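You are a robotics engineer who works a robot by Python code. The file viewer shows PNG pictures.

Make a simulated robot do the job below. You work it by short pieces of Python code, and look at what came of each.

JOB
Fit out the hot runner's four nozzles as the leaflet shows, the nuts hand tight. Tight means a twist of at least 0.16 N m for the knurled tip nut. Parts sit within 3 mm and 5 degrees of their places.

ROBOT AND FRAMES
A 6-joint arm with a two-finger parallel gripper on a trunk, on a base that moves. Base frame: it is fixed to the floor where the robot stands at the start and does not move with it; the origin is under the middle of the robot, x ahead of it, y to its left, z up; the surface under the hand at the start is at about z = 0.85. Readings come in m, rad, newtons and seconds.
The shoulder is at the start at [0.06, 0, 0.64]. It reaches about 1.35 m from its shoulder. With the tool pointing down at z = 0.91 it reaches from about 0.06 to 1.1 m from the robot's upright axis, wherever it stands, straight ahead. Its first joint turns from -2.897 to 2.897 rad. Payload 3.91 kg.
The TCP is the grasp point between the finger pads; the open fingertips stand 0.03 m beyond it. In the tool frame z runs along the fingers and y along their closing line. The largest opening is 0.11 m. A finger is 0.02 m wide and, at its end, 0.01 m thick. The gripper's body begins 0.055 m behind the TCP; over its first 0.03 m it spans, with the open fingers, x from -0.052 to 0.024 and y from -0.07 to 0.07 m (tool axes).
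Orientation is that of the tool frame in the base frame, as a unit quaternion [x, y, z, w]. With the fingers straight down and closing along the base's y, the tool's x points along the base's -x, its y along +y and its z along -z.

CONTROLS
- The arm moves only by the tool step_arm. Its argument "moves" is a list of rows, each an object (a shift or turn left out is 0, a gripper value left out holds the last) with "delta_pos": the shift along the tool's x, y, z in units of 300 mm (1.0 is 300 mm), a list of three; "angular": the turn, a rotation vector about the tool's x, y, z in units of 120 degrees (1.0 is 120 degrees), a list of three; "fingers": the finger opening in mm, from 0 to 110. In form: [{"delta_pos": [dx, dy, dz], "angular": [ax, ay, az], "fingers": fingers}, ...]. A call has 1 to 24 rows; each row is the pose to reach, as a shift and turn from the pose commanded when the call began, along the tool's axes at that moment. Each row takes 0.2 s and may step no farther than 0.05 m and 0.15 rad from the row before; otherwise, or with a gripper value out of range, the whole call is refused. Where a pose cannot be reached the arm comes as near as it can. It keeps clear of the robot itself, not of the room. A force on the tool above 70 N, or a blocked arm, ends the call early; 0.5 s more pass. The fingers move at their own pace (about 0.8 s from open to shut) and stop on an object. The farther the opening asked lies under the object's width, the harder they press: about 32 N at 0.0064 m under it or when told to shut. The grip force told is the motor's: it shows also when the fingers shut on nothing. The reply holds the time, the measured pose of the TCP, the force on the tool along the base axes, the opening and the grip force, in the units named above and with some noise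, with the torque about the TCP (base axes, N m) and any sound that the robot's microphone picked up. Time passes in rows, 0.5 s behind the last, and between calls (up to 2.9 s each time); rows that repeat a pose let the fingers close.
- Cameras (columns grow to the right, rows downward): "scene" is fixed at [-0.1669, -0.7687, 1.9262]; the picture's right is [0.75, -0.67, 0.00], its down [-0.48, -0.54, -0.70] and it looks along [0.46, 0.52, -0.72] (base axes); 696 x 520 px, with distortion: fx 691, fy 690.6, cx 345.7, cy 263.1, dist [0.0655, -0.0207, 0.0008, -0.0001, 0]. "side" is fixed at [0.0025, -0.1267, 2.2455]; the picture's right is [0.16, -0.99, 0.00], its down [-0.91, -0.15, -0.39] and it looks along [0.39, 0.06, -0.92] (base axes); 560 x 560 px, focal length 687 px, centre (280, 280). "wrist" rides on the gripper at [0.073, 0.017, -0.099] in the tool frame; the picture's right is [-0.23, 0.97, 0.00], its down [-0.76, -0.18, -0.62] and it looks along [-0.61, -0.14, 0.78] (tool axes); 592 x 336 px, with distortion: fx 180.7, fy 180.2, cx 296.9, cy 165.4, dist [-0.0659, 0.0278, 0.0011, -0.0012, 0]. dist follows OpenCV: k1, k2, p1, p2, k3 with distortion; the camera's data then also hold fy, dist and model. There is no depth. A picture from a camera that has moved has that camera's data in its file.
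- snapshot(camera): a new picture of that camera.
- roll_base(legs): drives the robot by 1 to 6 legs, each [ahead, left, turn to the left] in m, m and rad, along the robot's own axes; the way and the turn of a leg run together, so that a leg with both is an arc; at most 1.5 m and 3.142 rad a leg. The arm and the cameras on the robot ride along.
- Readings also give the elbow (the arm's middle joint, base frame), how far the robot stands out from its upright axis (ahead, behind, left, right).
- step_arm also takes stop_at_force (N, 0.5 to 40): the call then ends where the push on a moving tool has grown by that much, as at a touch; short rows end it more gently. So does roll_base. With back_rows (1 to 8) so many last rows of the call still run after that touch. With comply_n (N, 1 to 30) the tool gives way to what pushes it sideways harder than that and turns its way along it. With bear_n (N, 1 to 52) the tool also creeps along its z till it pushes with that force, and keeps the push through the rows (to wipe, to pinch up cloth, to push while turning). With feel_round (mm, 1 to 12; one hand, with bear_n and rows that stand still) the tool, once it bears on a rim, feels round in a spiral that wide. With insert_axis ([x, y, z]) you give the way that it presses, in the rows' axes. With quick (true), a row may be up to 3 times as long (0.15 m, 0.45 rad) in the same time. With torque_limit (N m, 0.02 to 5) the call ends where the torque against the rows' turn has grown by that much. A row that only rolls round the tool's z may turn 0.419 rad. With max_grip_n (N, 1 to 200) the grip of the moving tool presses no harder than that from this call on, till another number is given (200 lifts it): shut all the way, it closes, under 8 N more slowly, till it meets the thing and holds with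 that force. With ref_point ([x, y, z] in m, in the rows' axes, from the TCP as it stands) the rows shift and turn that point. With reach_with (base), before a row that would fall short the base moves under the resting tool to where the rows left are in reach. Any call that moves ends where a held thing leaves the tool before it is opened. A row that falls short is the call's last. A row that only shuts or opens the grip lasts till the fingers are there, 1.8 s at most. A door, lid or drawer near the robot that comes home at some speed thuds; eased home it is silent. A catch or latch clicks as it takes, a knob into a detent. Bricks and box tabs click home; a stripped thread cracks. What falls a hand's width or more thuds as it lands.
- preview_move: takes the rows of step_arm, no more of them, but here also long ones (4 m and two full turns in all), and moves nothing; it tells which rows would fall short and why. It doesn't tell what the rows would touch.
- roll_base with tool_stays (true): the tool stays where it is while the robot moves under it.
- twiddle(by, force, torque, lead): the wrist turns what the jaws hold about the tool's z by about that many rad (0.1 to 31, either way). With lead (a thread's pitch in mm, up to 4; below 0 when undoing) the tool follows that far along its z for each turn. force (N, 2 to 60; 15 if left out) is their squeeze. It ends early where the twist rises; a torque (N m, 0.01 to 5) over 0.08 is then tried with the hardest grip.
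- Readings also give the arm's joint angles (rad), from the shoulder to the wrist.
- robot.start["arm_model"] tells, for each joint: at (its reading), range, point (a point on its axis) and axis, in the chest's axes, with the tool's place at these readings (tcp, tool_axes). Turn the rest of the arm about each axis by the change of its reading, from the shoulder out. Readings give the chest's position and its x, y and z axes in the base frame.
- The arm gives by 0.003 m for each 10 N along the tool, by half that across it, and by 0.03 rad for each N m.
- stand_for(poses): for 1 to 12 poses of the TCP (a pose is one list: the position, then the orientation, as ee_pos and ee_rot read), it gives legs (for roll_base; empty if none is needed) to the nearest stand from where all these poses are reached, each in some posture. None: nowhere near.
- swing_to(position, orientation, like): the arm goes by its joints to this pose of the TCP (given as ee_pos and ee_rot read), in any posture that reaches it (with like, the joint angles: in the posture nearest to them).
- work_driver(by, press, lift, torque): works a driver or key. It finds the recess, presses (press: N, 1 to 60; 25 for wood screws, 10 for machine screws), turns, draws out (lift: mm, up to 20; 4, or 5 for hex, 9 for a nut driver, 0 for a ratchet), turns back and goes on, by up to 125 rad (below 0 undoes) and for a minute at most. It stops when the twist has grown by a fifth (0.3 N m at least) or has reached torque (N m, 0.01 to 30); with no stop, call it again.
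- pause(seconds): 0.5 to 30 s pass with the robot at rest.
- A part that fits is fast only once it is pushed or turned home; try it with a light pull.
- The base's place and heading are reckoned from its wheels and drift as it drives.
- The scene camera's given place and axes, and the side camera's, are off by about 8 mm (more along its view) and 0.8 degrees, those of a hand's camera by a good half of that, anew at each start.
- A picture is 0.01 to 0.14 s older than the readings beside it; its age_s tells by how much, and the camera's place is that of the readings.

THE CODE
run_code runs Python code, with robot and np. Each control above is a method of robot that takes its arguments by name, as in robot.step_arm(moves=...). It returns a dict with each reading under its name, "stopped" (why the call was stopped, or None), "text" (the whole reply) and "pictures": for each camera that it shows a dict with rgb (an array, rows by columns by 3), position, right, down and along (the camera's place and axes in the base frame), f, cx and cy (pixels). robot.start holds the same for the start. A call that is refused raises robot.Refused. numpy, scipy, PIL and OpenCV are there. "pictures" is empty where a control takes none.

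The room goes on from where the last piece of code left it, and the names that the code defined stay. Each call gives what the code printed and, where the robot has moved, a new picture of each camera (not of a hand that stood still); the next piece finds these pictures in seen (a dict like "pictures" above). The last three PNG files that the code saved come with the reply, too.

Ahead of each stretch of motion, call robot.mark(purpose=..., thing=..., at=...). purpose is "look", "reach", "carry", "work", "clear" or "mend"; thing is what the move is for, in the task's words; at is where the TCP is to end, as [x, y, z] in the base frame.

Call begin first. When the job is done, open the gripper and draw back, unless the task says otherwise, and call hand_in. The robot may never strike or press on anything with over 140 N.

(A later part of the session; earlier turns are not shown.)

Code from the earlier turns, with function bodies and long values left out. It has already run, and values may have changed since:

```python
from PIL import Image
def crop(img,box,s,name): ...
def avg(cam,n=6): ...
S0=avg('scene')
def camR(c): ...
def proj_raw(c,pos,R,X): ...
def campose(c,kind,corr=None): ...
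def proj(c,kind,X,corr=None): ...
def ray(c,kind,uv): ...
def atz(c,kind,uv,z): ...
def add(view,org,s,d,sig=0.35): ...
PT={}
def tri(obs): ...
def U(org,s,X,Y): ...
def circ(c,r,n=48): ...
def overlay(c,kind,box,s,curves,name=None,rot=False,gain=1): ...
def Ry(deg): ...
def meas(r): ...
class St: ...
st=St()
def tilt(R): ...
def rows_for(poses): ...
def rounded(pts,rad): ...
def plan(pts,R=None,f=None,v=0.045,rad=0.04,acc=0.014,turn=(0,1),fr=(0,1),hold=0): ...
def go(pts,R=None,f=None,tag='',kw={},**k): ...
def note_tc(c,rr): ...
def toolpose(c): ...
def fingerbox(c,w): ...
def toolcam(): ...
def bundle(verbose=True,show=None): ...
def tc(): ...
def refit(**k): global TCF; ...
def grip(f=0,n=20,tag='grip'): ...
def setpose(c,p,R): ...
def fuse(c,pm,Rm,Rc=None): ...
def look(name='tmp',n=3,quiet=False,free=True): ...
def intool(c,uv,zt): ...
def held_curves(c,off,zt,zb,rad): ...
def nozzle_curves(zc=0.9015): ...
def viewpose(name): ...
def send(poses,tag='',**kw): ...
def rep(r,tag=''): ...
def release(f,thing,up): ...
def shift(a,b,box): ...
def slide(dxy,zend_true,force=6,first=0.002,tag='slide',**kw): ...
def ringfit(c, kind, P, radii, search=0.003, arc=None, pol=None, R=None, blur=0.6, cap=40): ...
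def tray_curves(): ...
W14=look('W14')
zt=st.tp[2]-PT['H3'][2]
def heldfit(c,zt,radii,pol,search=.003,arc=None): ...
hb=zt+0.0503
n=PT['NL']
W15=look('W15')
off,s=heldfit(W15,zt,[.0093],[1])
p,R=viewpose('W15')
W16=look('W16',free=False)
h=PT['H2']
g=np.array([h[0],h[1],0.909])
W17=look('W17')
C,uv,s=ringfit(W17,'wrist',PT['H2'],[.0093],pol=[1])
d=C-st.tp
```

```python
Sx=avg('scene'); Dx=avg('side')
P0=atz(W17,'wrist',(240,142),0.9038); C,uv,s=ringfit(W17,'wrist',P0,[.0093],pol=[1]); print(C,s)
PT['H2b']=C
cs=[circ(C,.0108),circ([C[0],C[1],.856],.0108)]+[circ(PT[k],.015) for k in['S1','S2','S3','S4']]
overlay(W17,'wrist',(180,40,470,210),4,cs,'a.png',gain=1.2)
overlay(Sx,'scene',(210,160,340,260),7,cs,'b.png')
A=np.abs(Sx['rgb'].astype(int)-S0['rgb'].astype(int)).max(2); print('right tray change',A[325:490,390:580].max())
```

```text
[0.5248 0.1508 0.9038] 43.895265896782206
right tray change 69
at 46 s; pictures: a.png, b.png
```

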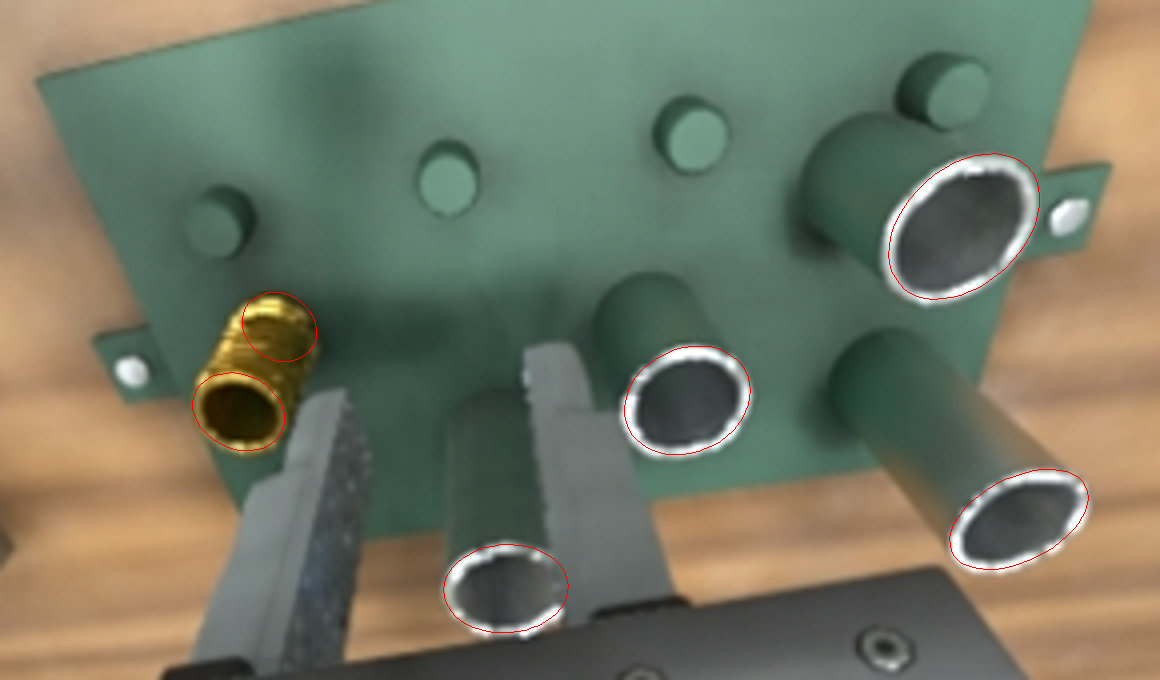

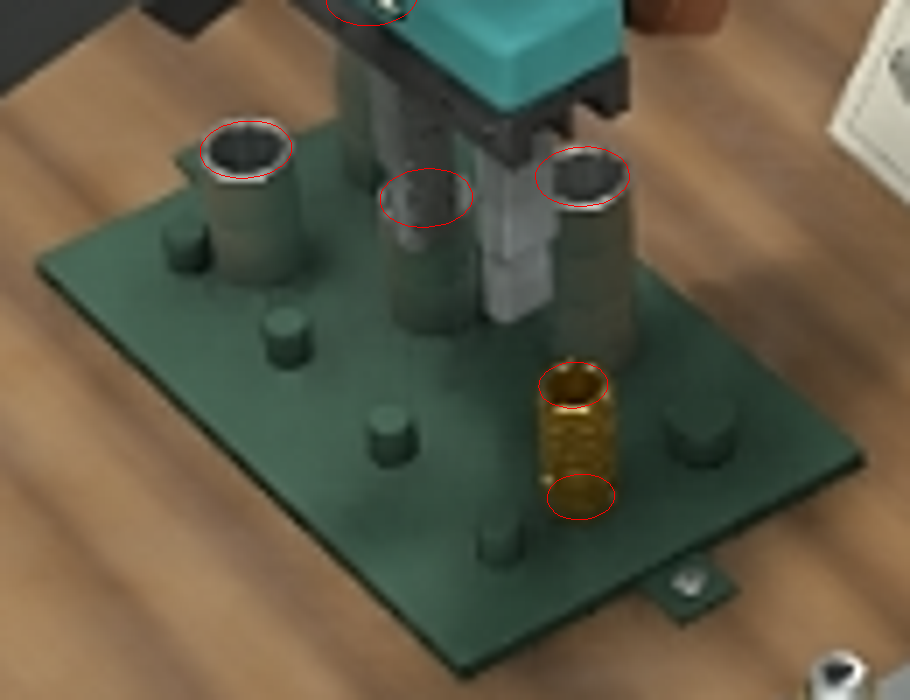

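```python
d=C-st.tp; q=st.p+np.array([d[0],d[1],d[2]+0.005])
robot.mark(purpose='reach',thing='second short heater coil',at=[C[0],C[1],0.909])
r=go([[q[0],q[1],st.p[2]-0.003],q],rad=0.008,acc=0.009)
W18=look('W18')
C2,uv,s=ringfit(W18,'wrist',C,[.0093],pol=[1]); d=C2-st.tp; print('coil rel tool',d*1000,s)
assert np.abs(d[:2]).max()<0.003 and s>15
r=grip(0,20)
W18=look('W18')
zt=st.tp[2]-PT['H2'][2]; print('zt',zt,heldfit(W18,zt,[.0093],[1]))
hb=zt+0.0503
n=PT['NR']
robot.mark(purpose='carry',thing='second short heater coil',at=[n[0],n[1],0.9015+hb])
r=go([[st.p[0],st.p[1],1.01],[0.475,0.03,1.045],[n[0],n[1]+0.04,1.042],[n[0]+.001,n[1],n[2]+hb+0.009]],rad=0.06,hold=1)
W19=look('W19')
off,s=heldfit(W19,zt,[.0093],[1]); print(off,s)
overlay(W19,'wrist',(220,40,420,220),6,nozzle_curves()+held_curves(W19,(0,-.0002),zt,hb-0.002,.0108),'a.png')
for k in('FL','FR','NL'):
    C,uv,s=ringfit(W19,'wrist',PT[k],[.004],pol=[1],search=.003); print(k,((C-PT[k])*1000).round(2),round(s))
```

```text
t=47.3 pos [0.5244 0.1486 0.9091] err [2.3 0.5 1. ] tilt [-0.11  0.  ] -0.11 F [0.4, -0.6, -1.2] T [-0.02, 0.0, 0.03] open 0.036 gf 0.1
W18 tool [0.5236 0.1484 0.909 ] cmd err [1.4 0.3 0.9] [-0.09 -0.01] -0.06
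coil rel tool [ 1.2724  2.2692 -5.244 ] 37.47665680227326
grip t=48.1 pos [0.5244 0.1483 0.909 ] err [2.3 0.2 0.9] tilt [-0.11 -0.11] -0.11 F [0.6, -0.1, 0.3] T [0.0, -0.02, -0.04] open 0.0242 gf 18.0
    ['mean force: [-0.19, 0.22, 0.17]']
W18 tool [0.5235 0.1481 0.9089] cmd err [1.4 0.  0.8] [-0.11 -0.06] -0.06
zt 0.005220711111426413 (array([-0.0014, -0.0001,  0.0052]), np.float64(36.255956445467326))
 t=51.0 pos [ 0.459  -0.1326  1.029 ] err [-0.5  2.   0.7] tilt [0.11 0.11] 0.0 F [-0.1, -0.5, -0.6] T [0.01, 0.02, -0.02] open 0.0242 gf 18.0
W19 tool [ 0.4586 -0.133   1.0286] cmd err [-0.8  1.6  0.3] [0.05 0.05] -0.02
[-0.0012  0.0014  0.0052] 23.913137883169284
FL [0.41 0.16 0.  ] 63
FR [ 0.51 -0.59  0.  ] 33
NL [-0.41 -0.56  0.  ] 66
at 51 s; pictures: scene, wrist, side, a.png
```

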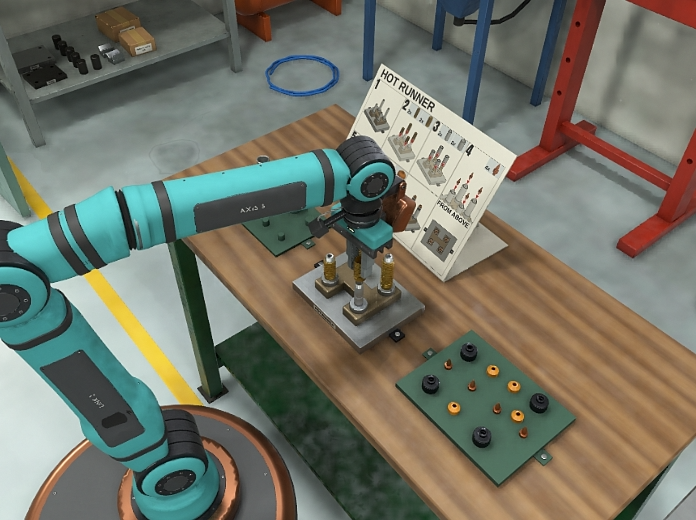

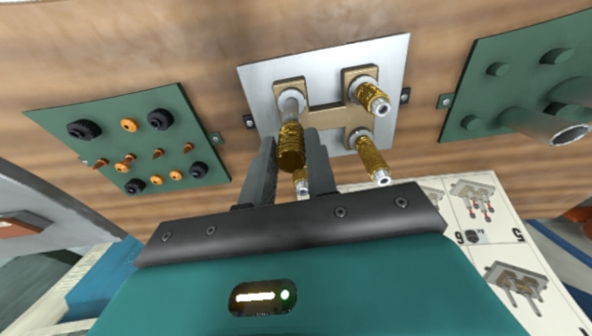

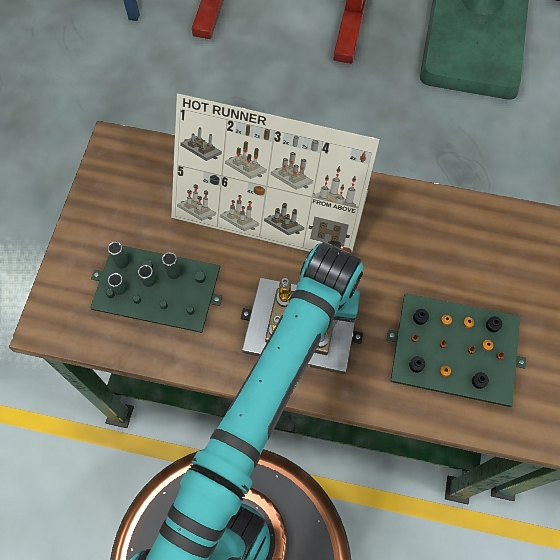

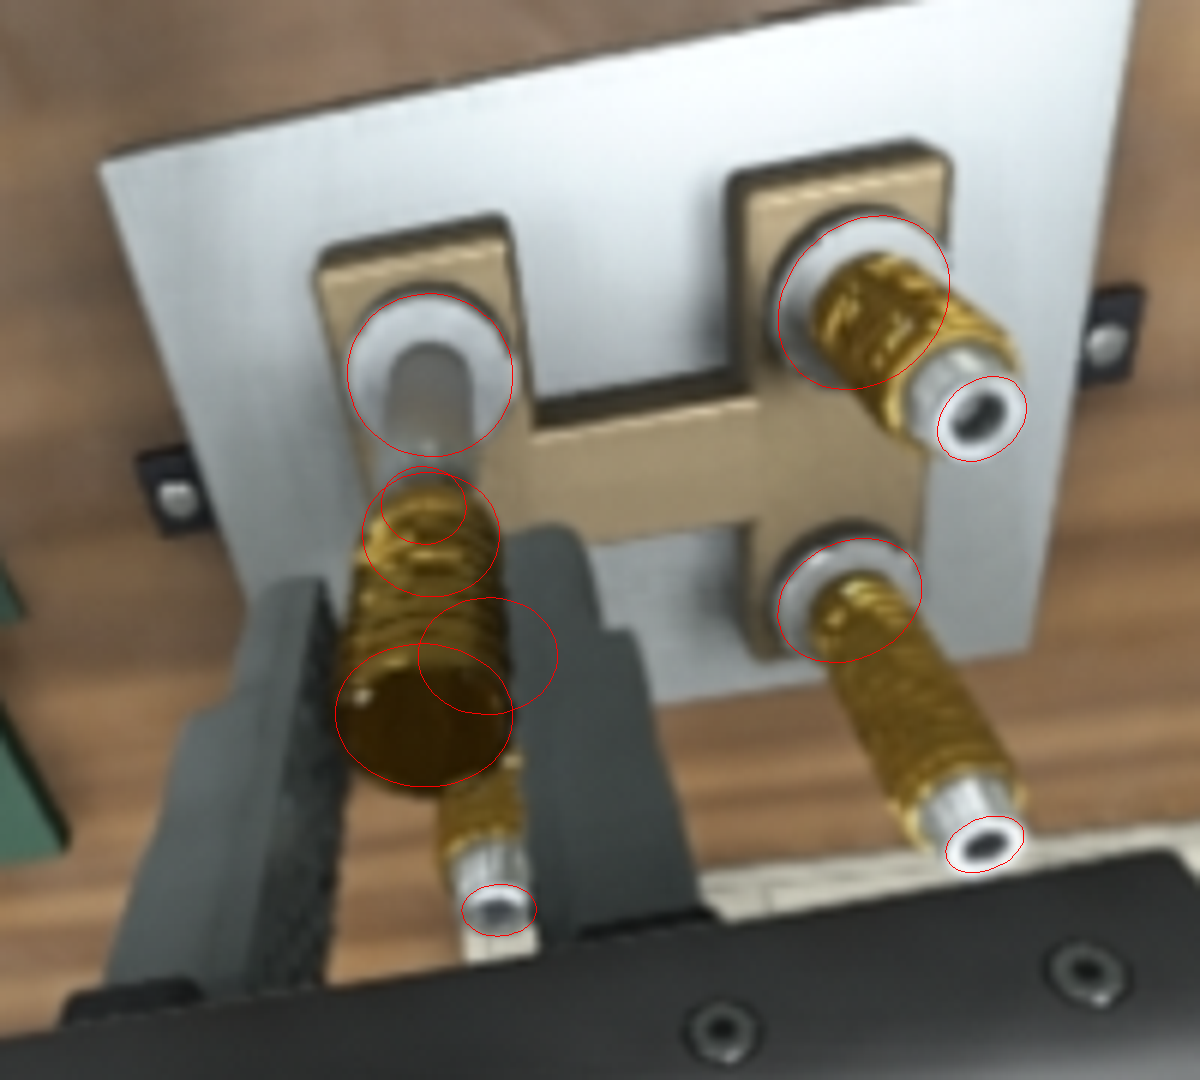

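```python
add('W19',(220,40),6,dict(NL=(978,417),FL=(985,845),FR=(498,912),Pnr=(99,167),Pfl=(1031,650),bML=(1104,344),bMR=(176,498)),0.3)
p,R=viewpose('W19'); d=PT['NR']-(p+R@np.array([-.0013,-.0001,hb])); print(p,d*1000)
r=slide([d[0],d[1]],0.9015+hb-0.003,first=0.002)
W20=look('W20',free=False)
overlay(W20,'wrist',(210,30,470,240),4,nozzle_curves(),'a.png'); print('expected',0.9015+hb)
```

```text
[ 0.4589 -0.1328  1.0287] [-1.7328 -1.6959 -9.3444]
slide t=52.6 pos [ 0.4568 -0.1352  1.0167] err [-1.   1.1 63. ] tilt [0.11 0.11] -0.11 F [-0.3, 0.1, -0.2] T [-0.02, 0.0, 0.01] open 0.0242 gf 18.2
    ["stopped in row 5: the force on the tool changed by as much as was asked; the commanded pose now lies on the row's line, as far along as the tool got"]
W20 tool [ 0.4568 -0.1353  1.0165] cmd err [-0.9  1.  -0.2] [0.15 0.06] -0.05
expected 0.9570207111114264
at 53 s; pictures: scene, wrist, side, a.png
```

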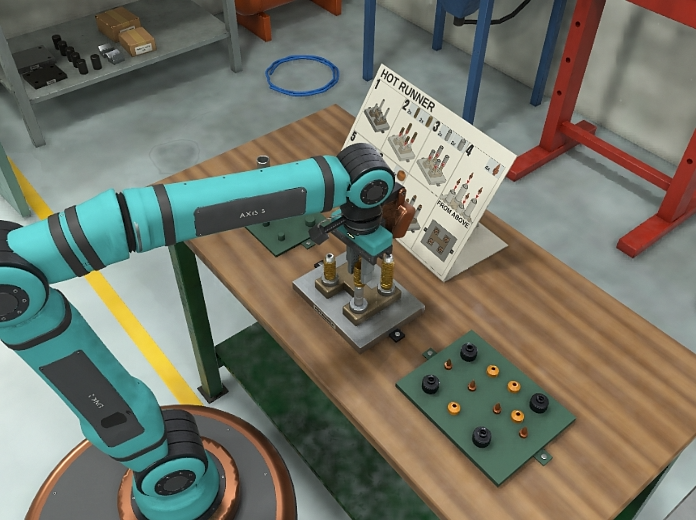

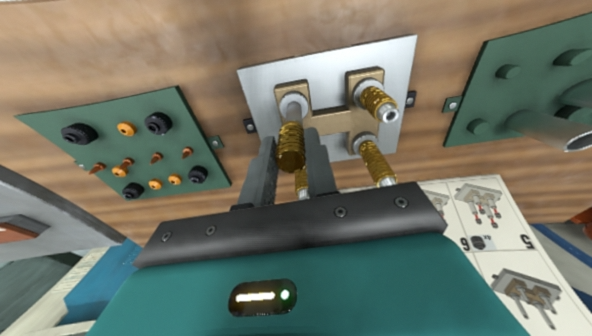

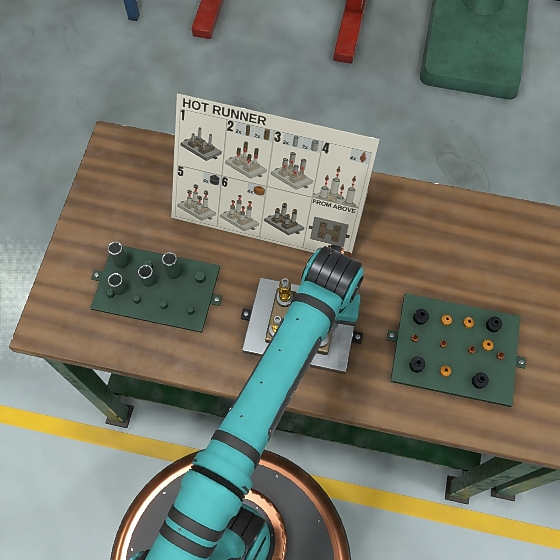

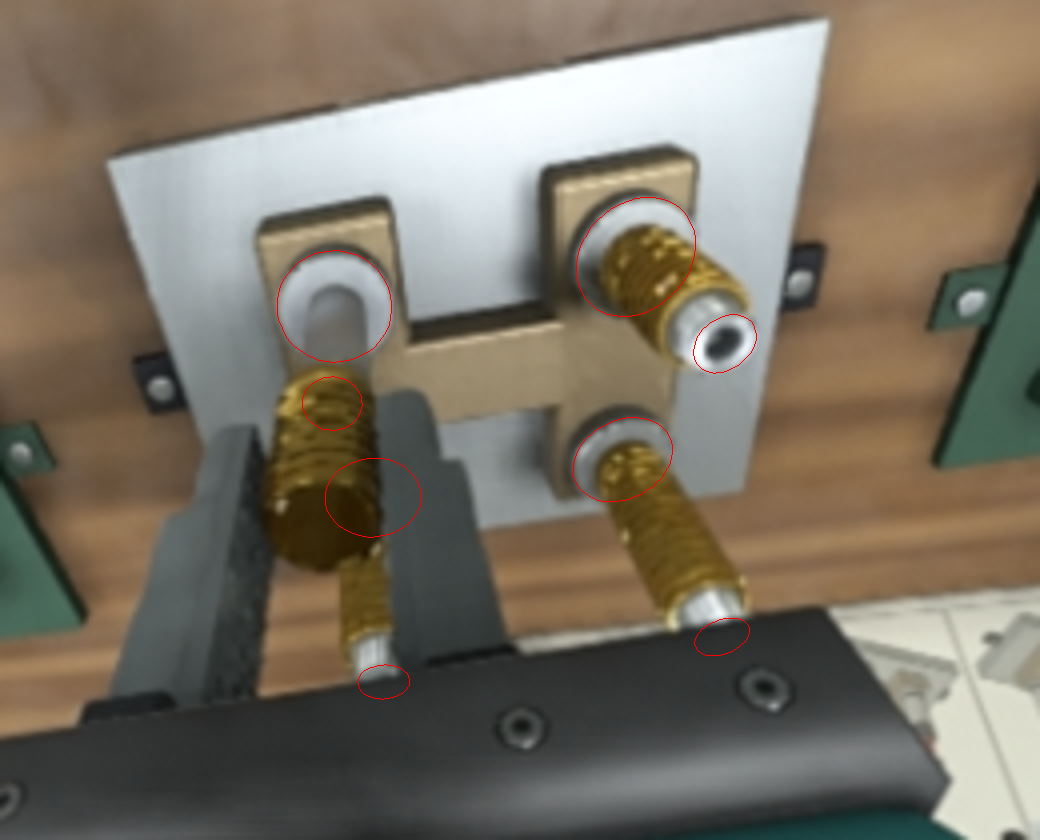

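```python
add('W20',(210,30),4,dict(NL=(723,342),Pnr=(105,162),Pnl=(830,19),Pfl=(743,491),bML=(800,283),bMR=(160,388)),0.35)
p,R=viewpose('W20'); print(p,tilt(R), R.T@(PT['NR']-p))
def side(*ims,name='a.png'):
    W=sum(i.width for i in ims); H=max(i.height for i in ims); o=Image.new('RGB',(W,H)); x=0
    for i in ims: o.paste(i,(x,0)); x+=i.width
    o.save(name)
box=(268,85,318,180)
side(*[overlay(c,'wrist',box,8,held_curves(c,(-.0013,-.0001),z1,z2-0.002,.0108),gain=1.5) for c,z1,z2 in[(W15,.0043,.0546),(W19,zt,hb),(W20,zt,hb)]])
```

```text
[ 0.4569 -0.1355  1.0168] (array([0.13, 0.03]), np.float64(-0.06)) [-0.0015  0.0009  0.053 ]
at 53 s; pictures: a.png
```

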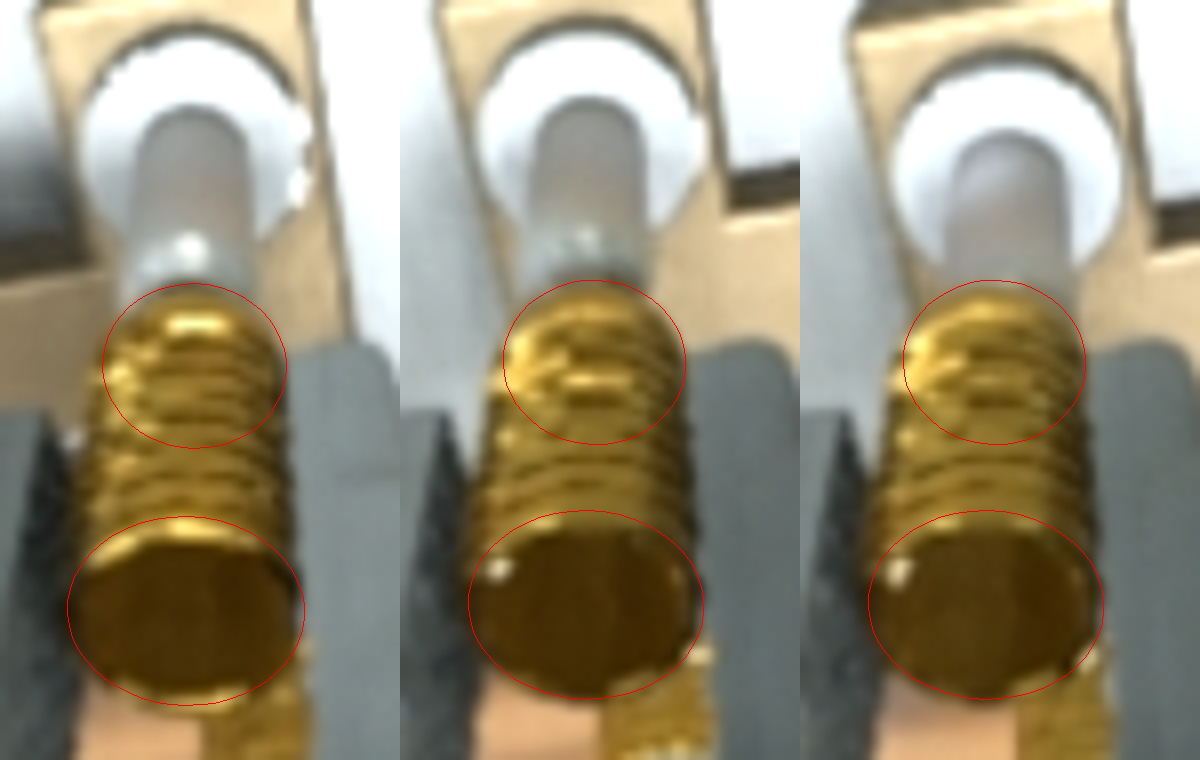

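```python
r=slide([0.0001,0.0009],0.9015+hb-0.003,first=0.0)
W21=look('W21',free=False)
overlay(W21,'wrist',(210,30,470,240),3,nozzle_curves(),'a.png'); print('expected',0.9015+hb)
```

```text
slide t=56.2 pos [ 0.4565 -0.1344  0.959 ] err [-1.4  1.   4.8] tilt [0.23 0.11] -0.11 F [1.9, 1.5, 0.6] T [0.02, -0.03, -0.04] open 0.0242 gf 18.5
    ["stopped in row 14: the force on the tool changed by as much as was asked; the commanded pose now lies on the row's line, as far along as the tool got"]
W21 tool [ 0.4566 -0.1346  0.9591] cmd err [-1.2  0.7  0.1] [0.18 0.1 ] -0.07
expected 0.9570207111114264
at 56 s; pictures: scene, wrist, side, a.png
```

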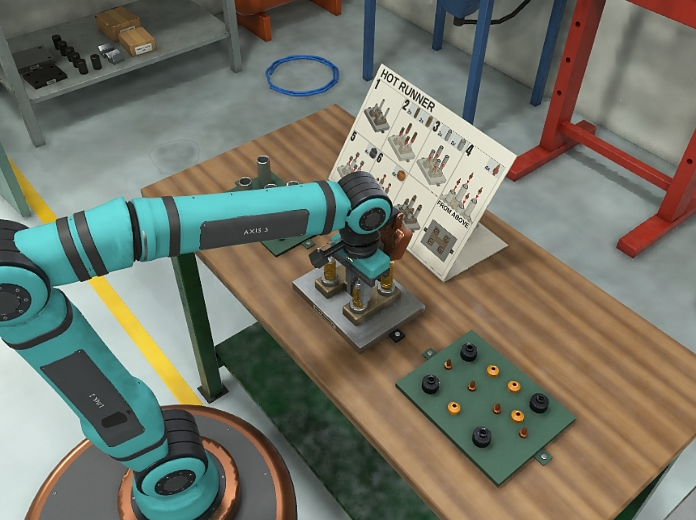

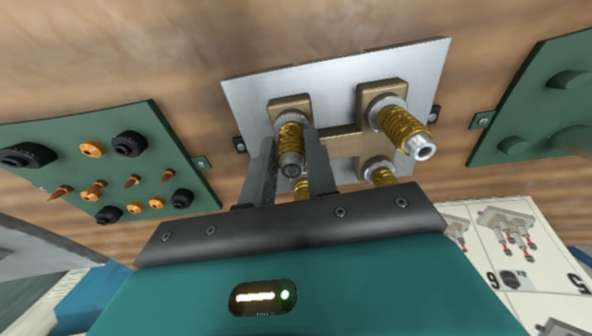

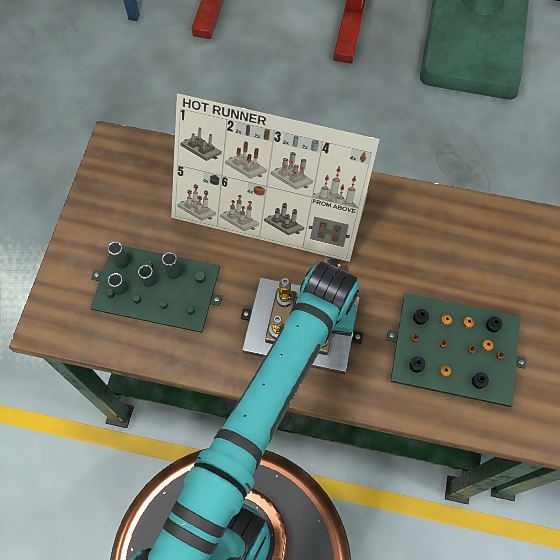

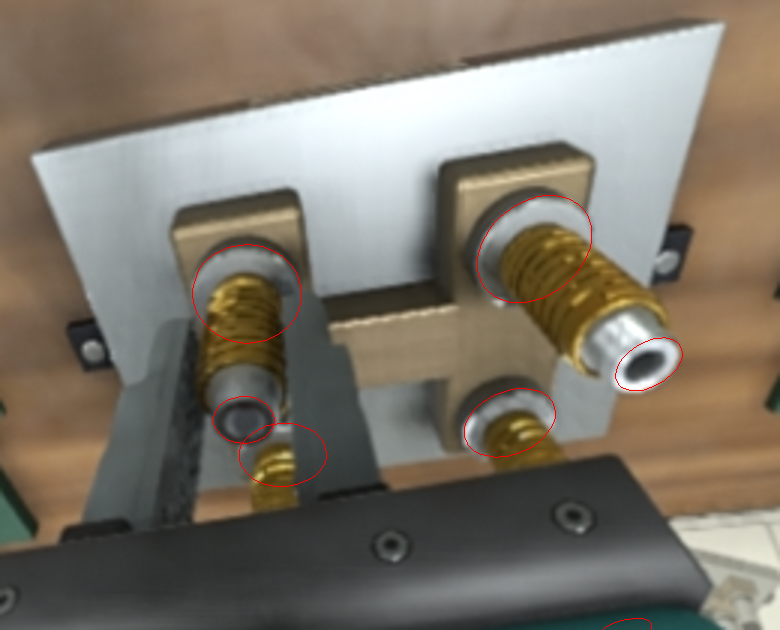

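```python
add('W21',(210,30),3,dict(NL=(646,365),NR=(244,419),Pnr=(32,155),Pnl=(724,23),bML=(666,261),bMR=(93,350)),0.4)
bundle(verbose=False)
for k in['FL','FR','NL','NR','S1','S2','S3','S4']: print(k,PT[k])
release(42,'short heater coil',1.02)
def pick_ring(key,thing,via,ringr,hover=0.015,depth=0.025,n=20,R=None,f=None,gk={}):
    h=PT[key]; g=np.array([h[0],h[1],h[2]+0.03-depth])
    robot.mark(purpose='reach',thing=thing,at=g.tolist())
    go(via+[[g[0],g[1],h[2]+0.03+hover]],R,f,rad=0.04,**gk)
    c=look('pk')
    C,uv,s=ringfit(c,'wrist',h,ringr[0],pol=ringr[1]); d=C-st.tp; print('seen-model',(C-h)*1000,round(s),'to go',d*1000)
    assert np.abs(d[:2]).max()<0.007 and s>ringr[2]
    go([st.p+np.array([d[0],d[1],d[2]+0.03-depth])])
    r=grip(0,n); c=look('gr'); return st.tp[2]-h[2],c
SR=([.0135,.0155],[1,-1],50)
h=PT['S4']
zt,c=pick_ring('S4','long sleeve',[[st.p[0],st.p[1],1.045],[h[0]-.04,h[1]-0.1,1.04],[h[0],h[1],1.02]],SR)
print('zt',zt,heldfit(c,zt,*SR[:2]))
hb=zt+0.0765
n=PT['FR']
robot.mark(purpose='carry',thing='long sleeve',at=[n[0],n[1],0.9025+hb])
r=go([[st.p[0],st.p[1],1.03],[0.55,0.06,1.095],[n[0],n[1]+0.04,1.09],[n[0]+.001,n[1],n[2]+hb+0.008]],rad=0.06,hold=1)
W22=look('W22')
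off,s=heldfit(W22,zt,*SR[:2]); print(off,s)
overlay(W22,'wrist',(220,0,430,190),6,nozzle_curves()+held_curves(W22,off,zt,hb,.015),'a.png')
```

```text
FL [ 0.5358 -0.049   0.9878]
FR [ 0.5308 -0.1385  0.9878]
NL [ 0.4643 -0.0444  0.9633]
NR [ 0.4588 -0.1347  0.9631]
S1 [0.5815 0.3242 0.9277]
S2 [0.5194 0.3145 0.9024]
S3 [0.5482 0.2553 0.9023]
S4 [0.5741 0.2048 0.9275]
open t=57.1 pos [ 0.4566 -0.1349  0.9588] err [-1.3  0.5 -0.2] tilt [0.11 0.11] -0.11 F [-0.8, -0.6, 0.1] T [0.02, 0.02, -0.02] open 0.042 gf 0.1
    ['mean force: [0.52, 0.81, 0.53]']
 t=60.4 pos [0.5746 0.2077 0.9739] err [0.5 2.9 1.4] tilt [0.11 0.11] 0.0 F [0.2, -0.1, -0.2] T [0.02, 0.02, 0.0] open 0.042 gf 0.1
pk tool [0.5753 0.2069 0.9735] cmd err [1.2 2.1 0.9] [0.1  0.02] -0.01
seen-model [ 1.0262 -0.2507  0.    ] 82 to go [ -0.2019  -2.323  -45.9444]
 t=61.6 pos [0.5742 0.2041 0.9334] err [0.3 1.6 1.8] tilt [0.11 0.11] 0.0 F [-0.4, -0.5, 0.4] T [-0.01, -0.02, 0.0] open 0.042 gf 0.0
grip t=62.3 pos [0.5741 0.2045 0.9332] err [0.2 2.  1.6] tilt [0.11 0.11] -0.11 F [-0.8, 0.8, 0.6] T [0.0, -0.04, 0.01] open 0.0308 gf 18.8
    ['mean force: [-0.2, -0.13, 0.38]']
gr tool [0.5742 0.2043 0.9335] cmd err [0.3 1.8 2. ] [0.05 0.01] -0.04
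zt 0.006013974740289307 (array([-0.0008, -0.002 ,  0.006 ]), np.float64(52.99534009062396))
 t=65.4 pos [ 0.5319 -0.1403  1.0779] err [ 0.1 -1.8 -0.4] tilt [0.   0.11] -0.0 F [-0.1, 0.0, -1.2] T [0.0, 0.03, -0.01] open 0.0308 gf 18.8
W22 tool [ 0.5322 -0.1405  1.0777] cmd err [ 0.4 -2.  -0.6] [0.02 0.04] 0.02
[-0.0011 -0.0012  0.006 ] 20.443547756185104
at 65 s; pictures: scene, wrist, side, a.png
```

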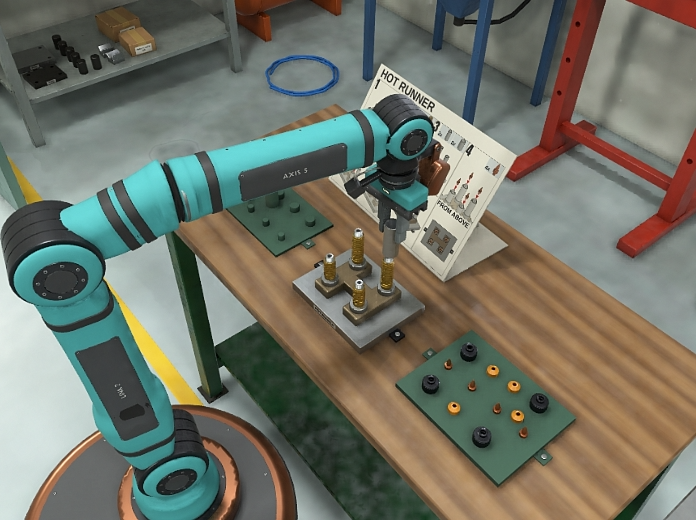

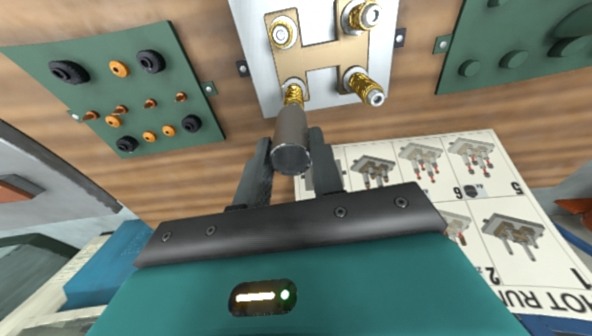

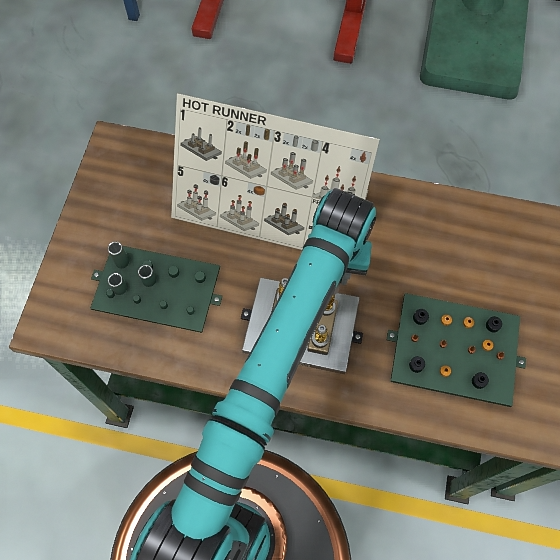

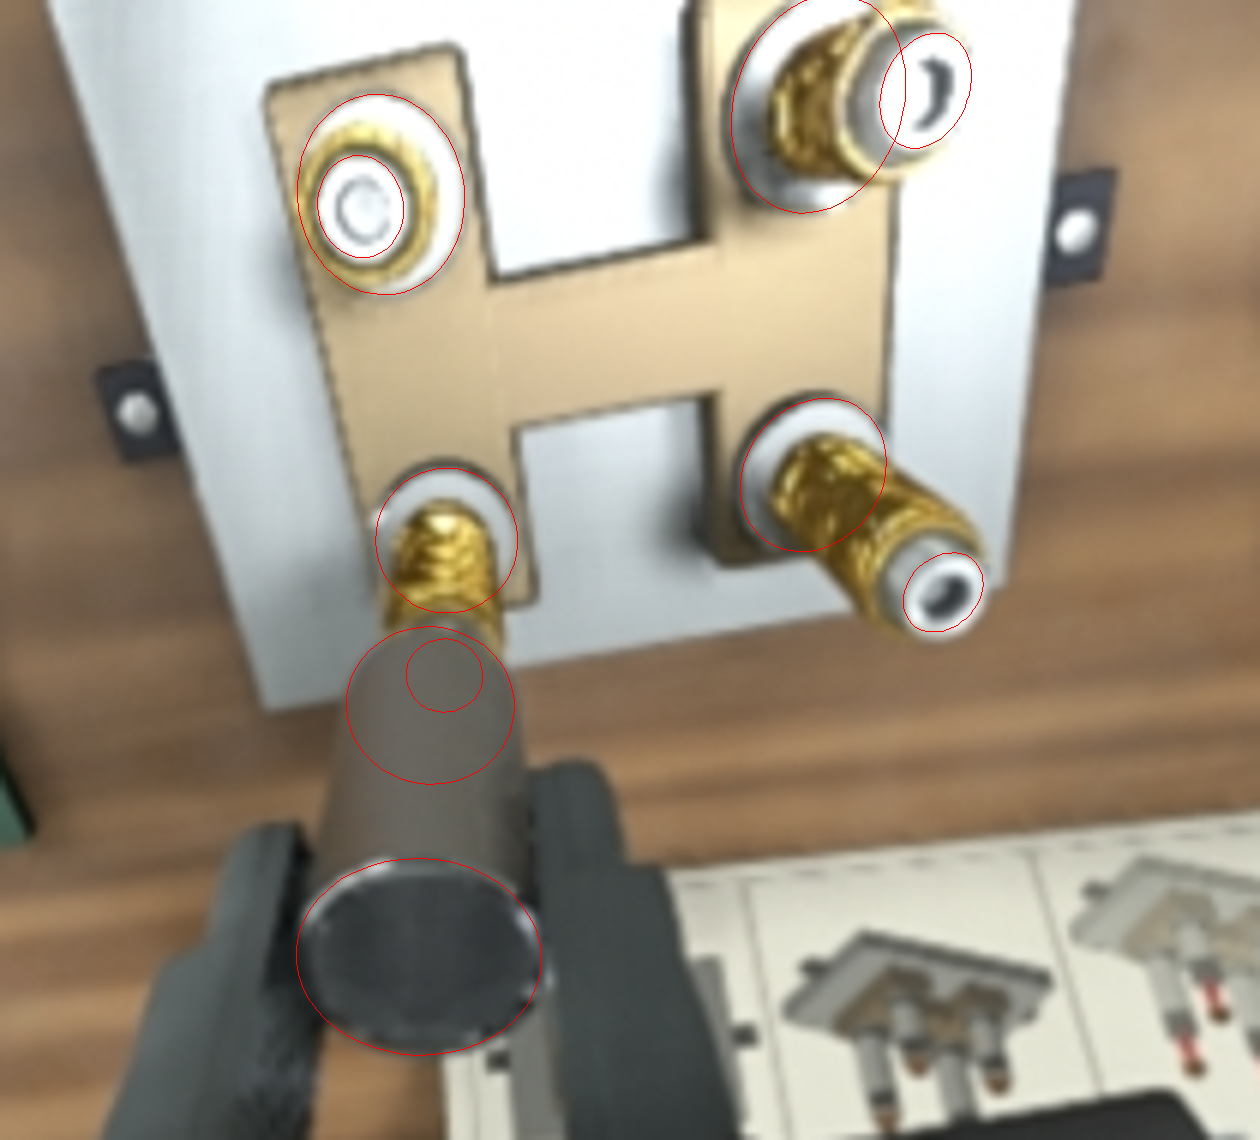

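```python
add('W22',(220,0),6,dict(NR=(362,210),NL=(923,94),FL=(943,596),Pfr=(265,712),bML=(1075,231),bMR=(137,412)),0.3)
p,R=viewpose('W22'); d=PT['FR']-(p+R@np.array([-.0005,-.0004,hb])); print(p,d*1000)
r=slide([d[0]-0.0002,d[1]-0.0006],0.9025+hb-0.003,first=0.002)
W23=look('W23',free=False)
overlay(W23,'wrist',(210,0,470,220),3,nozzle_curves(),'a.png'); print('expected',0.9025+hb)
```

```text
[ 0.5319 -0.1404  1.0776] [-1.6599  2.2529 -7.2678]
slide t=69.8 pos [ 0.5309 -0.1364  0.9825] err [ 0.9  0.4 -0.1] tilt [0.23 0.  ] -0.0 F [0.8, -2.6, 1.6] T [-0.01, -0.01, 0.01] open 0.0308 gf 18.7
W23 tool [ 0.5306 -0.1367  0.9834] cmd err [0.6 0.1 0.7] [ 0.21 -0.05] -0.0
expected 0.9850139747402893
at 70 s; pictures: scene, wrist, side, a.png
```

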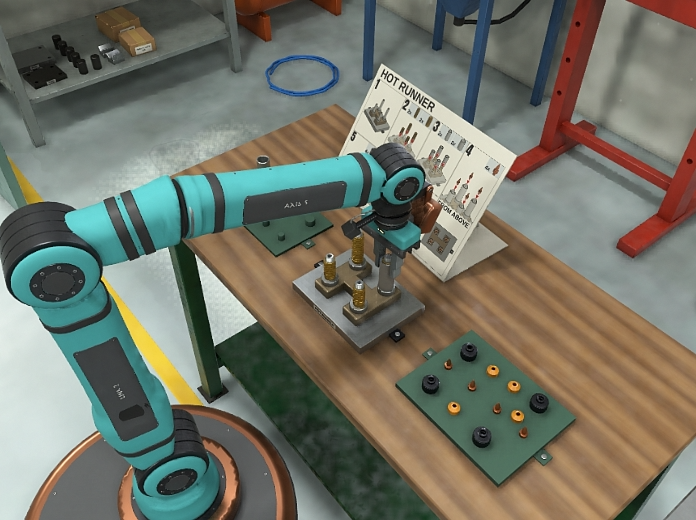

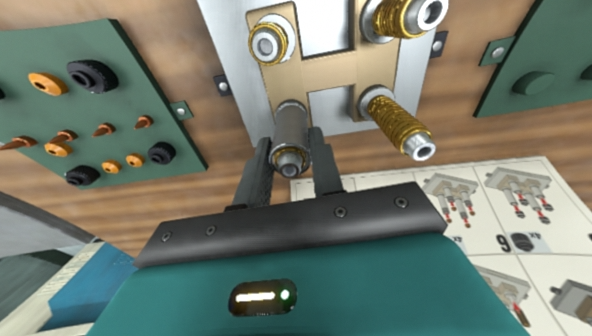

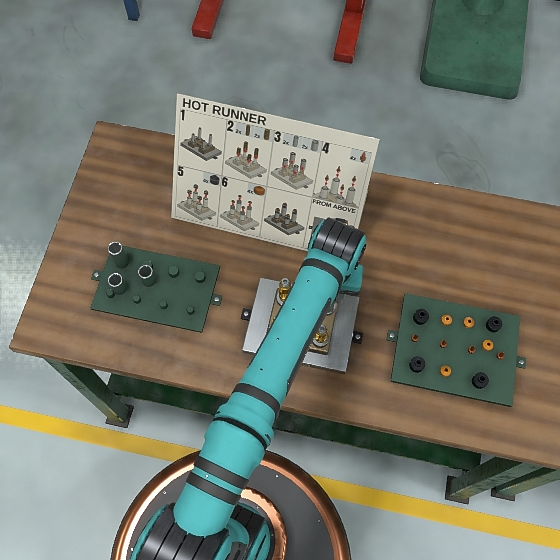

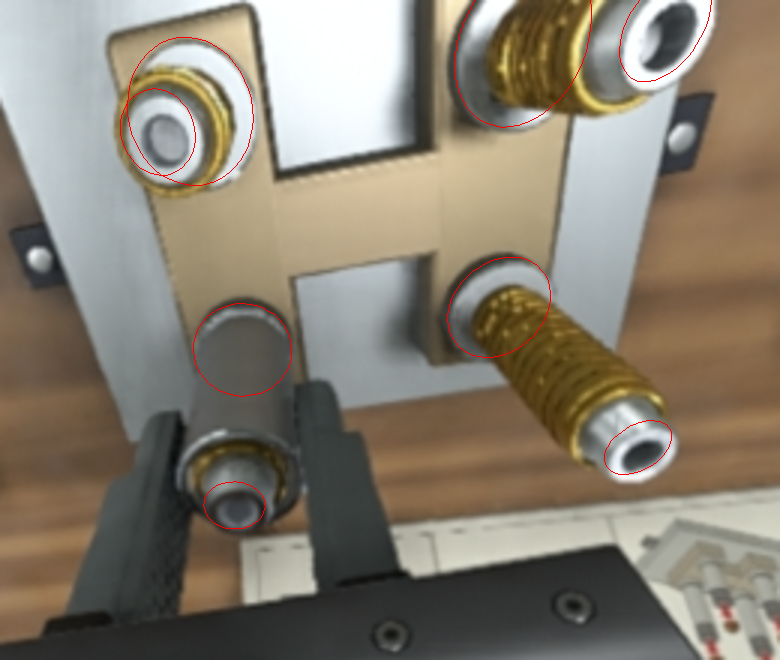

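```python
release(42,'long sleeve',1.04)
h=PT['S1']
zt,c=pick_ring('S1','second long sleeve',[[st.p[0],st.p[1],1.065],[h[0]-.01,h[1]-0.12,1.05],[h[0],h[1],1.02]],SR)
print('zt',zt,heldfit(c,zt,*SR[:2]))
hb=zt+0.0755
n=PT['FL']
robot.mark(purpose='carry',thing='second long sleeve',at=[n[0],n[1],0.9025+hb])
r=go([[st.p[0],st.p[1],1.04],[0.555,0.12,1.095],[n[0],n[1]+0.04,1.09],[n[0],n[1]+.001,n[2]+hb+0.007]],rad=0.06,hold=1)
W24=look('W24')
off,s=heldfit(W24,zt,*SR[:2]); print(off,s)
overlay(W24,'wrist',(150,0,360,190),6,nozzle_curves()+held_curves(W24,(0,-.0003),zt,hb,.0155),'a.png')
```

```text
open t=70.8 pos [ 0.5313 -0.1359  0.9826] err [ 1.3  0.9 -0. ] tilt [ 0.11 -0.  ] -0.11 F [-0.7, -0.3, 0.4] T [0.02, 0.01, -0.02] open 0.0418 gf 0.1
    ['mean force: [-0.01, -0.61, -0.45]']
 t=75.4 pos [0.5819 0.325  0.9738] err [0.4 0.8 1.1] tilt [0.   0.11] -0.0 F [0.4, -0.5, -0.1] T [0.02, 0.03, -0.02] open 0.0418 gf 0.1
pk tool [0.5819 0.3247 0.9731] cmd err [0.4 0.4 0.4] [0.   0.02] 0.01
seen-model [ 0.5095 -0.7905  0.    ] 77 to go [  0.147   -1.2206 -45.4402]
 t=76.7 pos [0.5835 0.3246 0.9331] err [1.8 1.6 0.9] tilt [0.   0.11] -0.0 F [0.4, -0.5, 0.1] T [0.03, -0.05, 0.0] open 0.0418 gf 0.0
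grip t=77.5 pos [0.5836 0.3245 0.9335] err [1.9 1.5 1.3] tilt [0. 0.] -0.0 F [-0.1, 0.7, 1.9] T [0.04, -0.06, -0.02] open 0.0305 gf 19.2
    ['mean force: [0.01, -0.12, 0.17]']
gr tool [0.5832 0.3239 0.9329] cmd err [1.5 0.9 0.7] [-0.01 -0.02] 0.01
zt 0.005285574908849733 (array([ 0.001 , -0.0011,  0.0053]), np.float64(42.1750303381411))
 t=81.3 pos [ 0.5342 -0.0466  1.0741] err [-1.6  1.4 -1.5] tilt [-0.   -0.11] -0.11 F [0.3, -0.4, -1.6] T [-0.02, 0.02, -0.01] open 0.0305 gf 19.1
W24 tool [ 0.5345 -0.0468  1.0746] cmd err [-1.3  1.3 -1.1] [-0.02 -0.09] -0.03
[ 0.0009 -0.0011  0.0053] 44.2103357031847
at 81 s; pictures: scene, wrist, side, a.png
```

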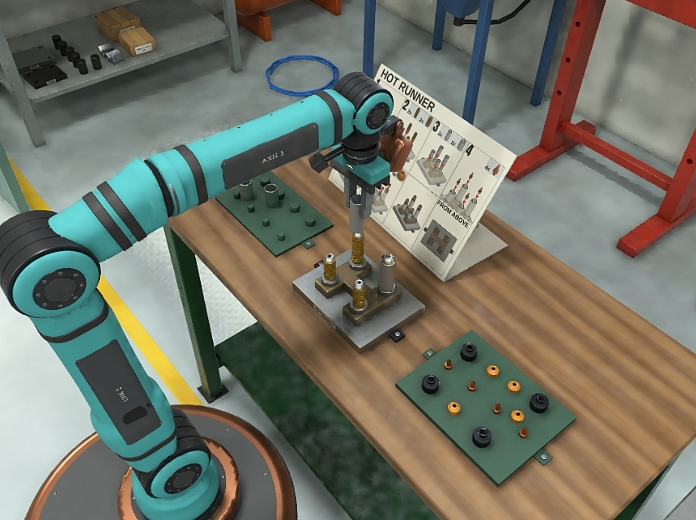

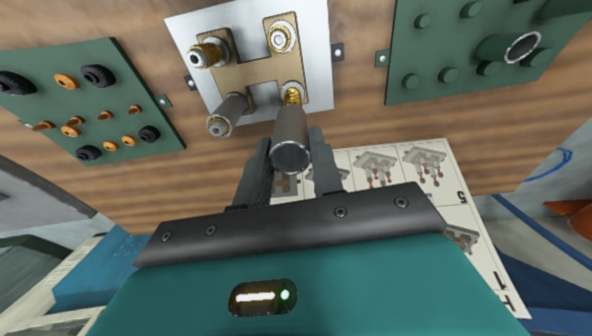

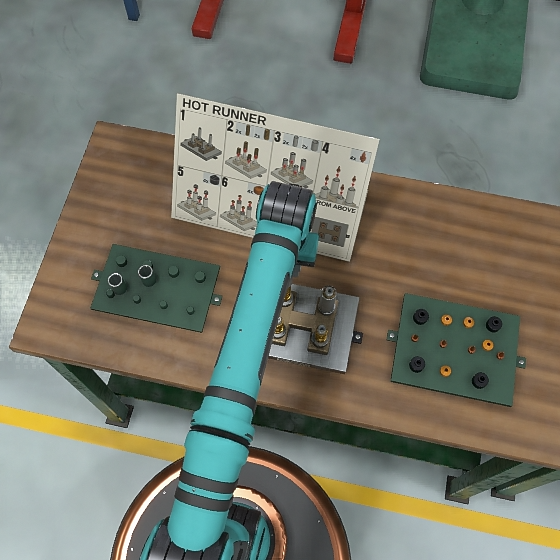

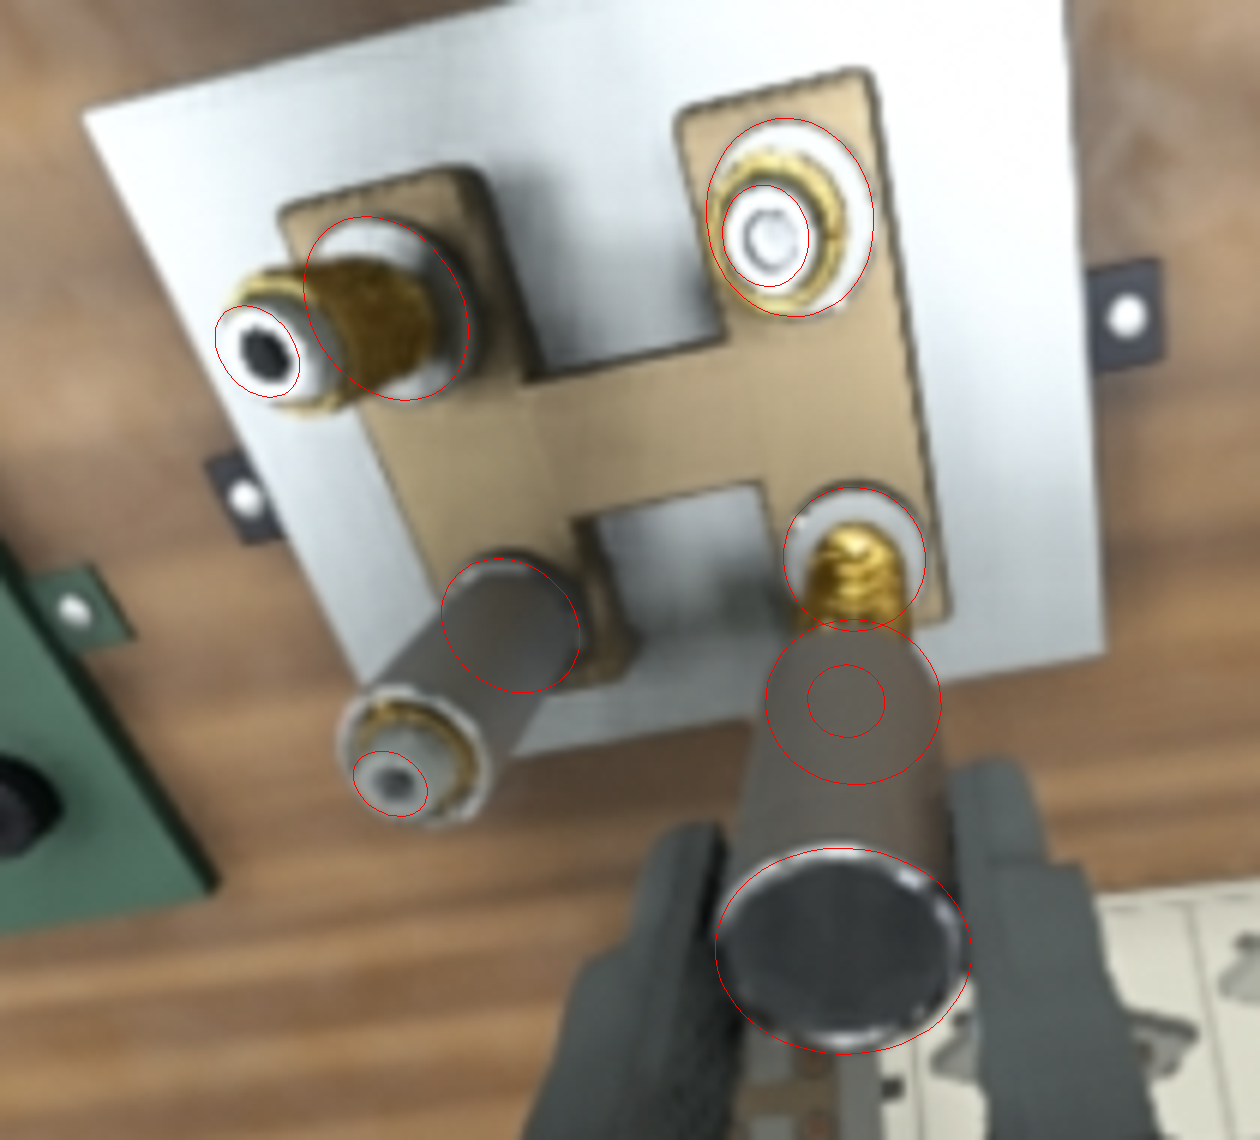

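```python
add('W24',(150,0),6,dict(NR=(264,354),NL=(769,240),FR=(397,786),Pnr=(82,114),Pfl=(1106,652),bML=(1127,315),bMR=(245,497)),0.3)
p,R=viewpose('W24'); d=PT['FL']-(p+R@np.array([.0007,-.0004,hb])); print(p,d*1000)
r=slide([d[0]-0.0005,d[1]+0.0002],0.9025+hb-0.004,first=0.002)
W25=look('W25',free=False)
overlay(W25,'wrist',(110,0,370,220),3,nozzle_curves(),'a.png'); print('expected',0.9025+hb)
```

```text
[ 0.5341 -0.0472  1.0751] [ 2.5106 -1.2432 -6.4456]
slide t=86.1 pos [ 0.5371 -0.0487  0.9833] err [-0.8  0.4  2.9] tilt [-0.   -0.11] -0.23 F [-0.5, 0.3, 0.4] T [-0.05, 0.0, -0.01] open 0.0305 gf 19.5
    ["stopped in row 20: the force on the tool changed by as much as was asked; the commanded pose now lies on the row's line, as far along as the tool got"]
W25 tool [ 0.5374 -0.0483  0.9829] cmd err [-0.5  0.7 -0.4] [ 0.   -0.14] -0.12
expected 0.9832855749088497
at 86 s; pictures: scene, wrist, side, a.png
```

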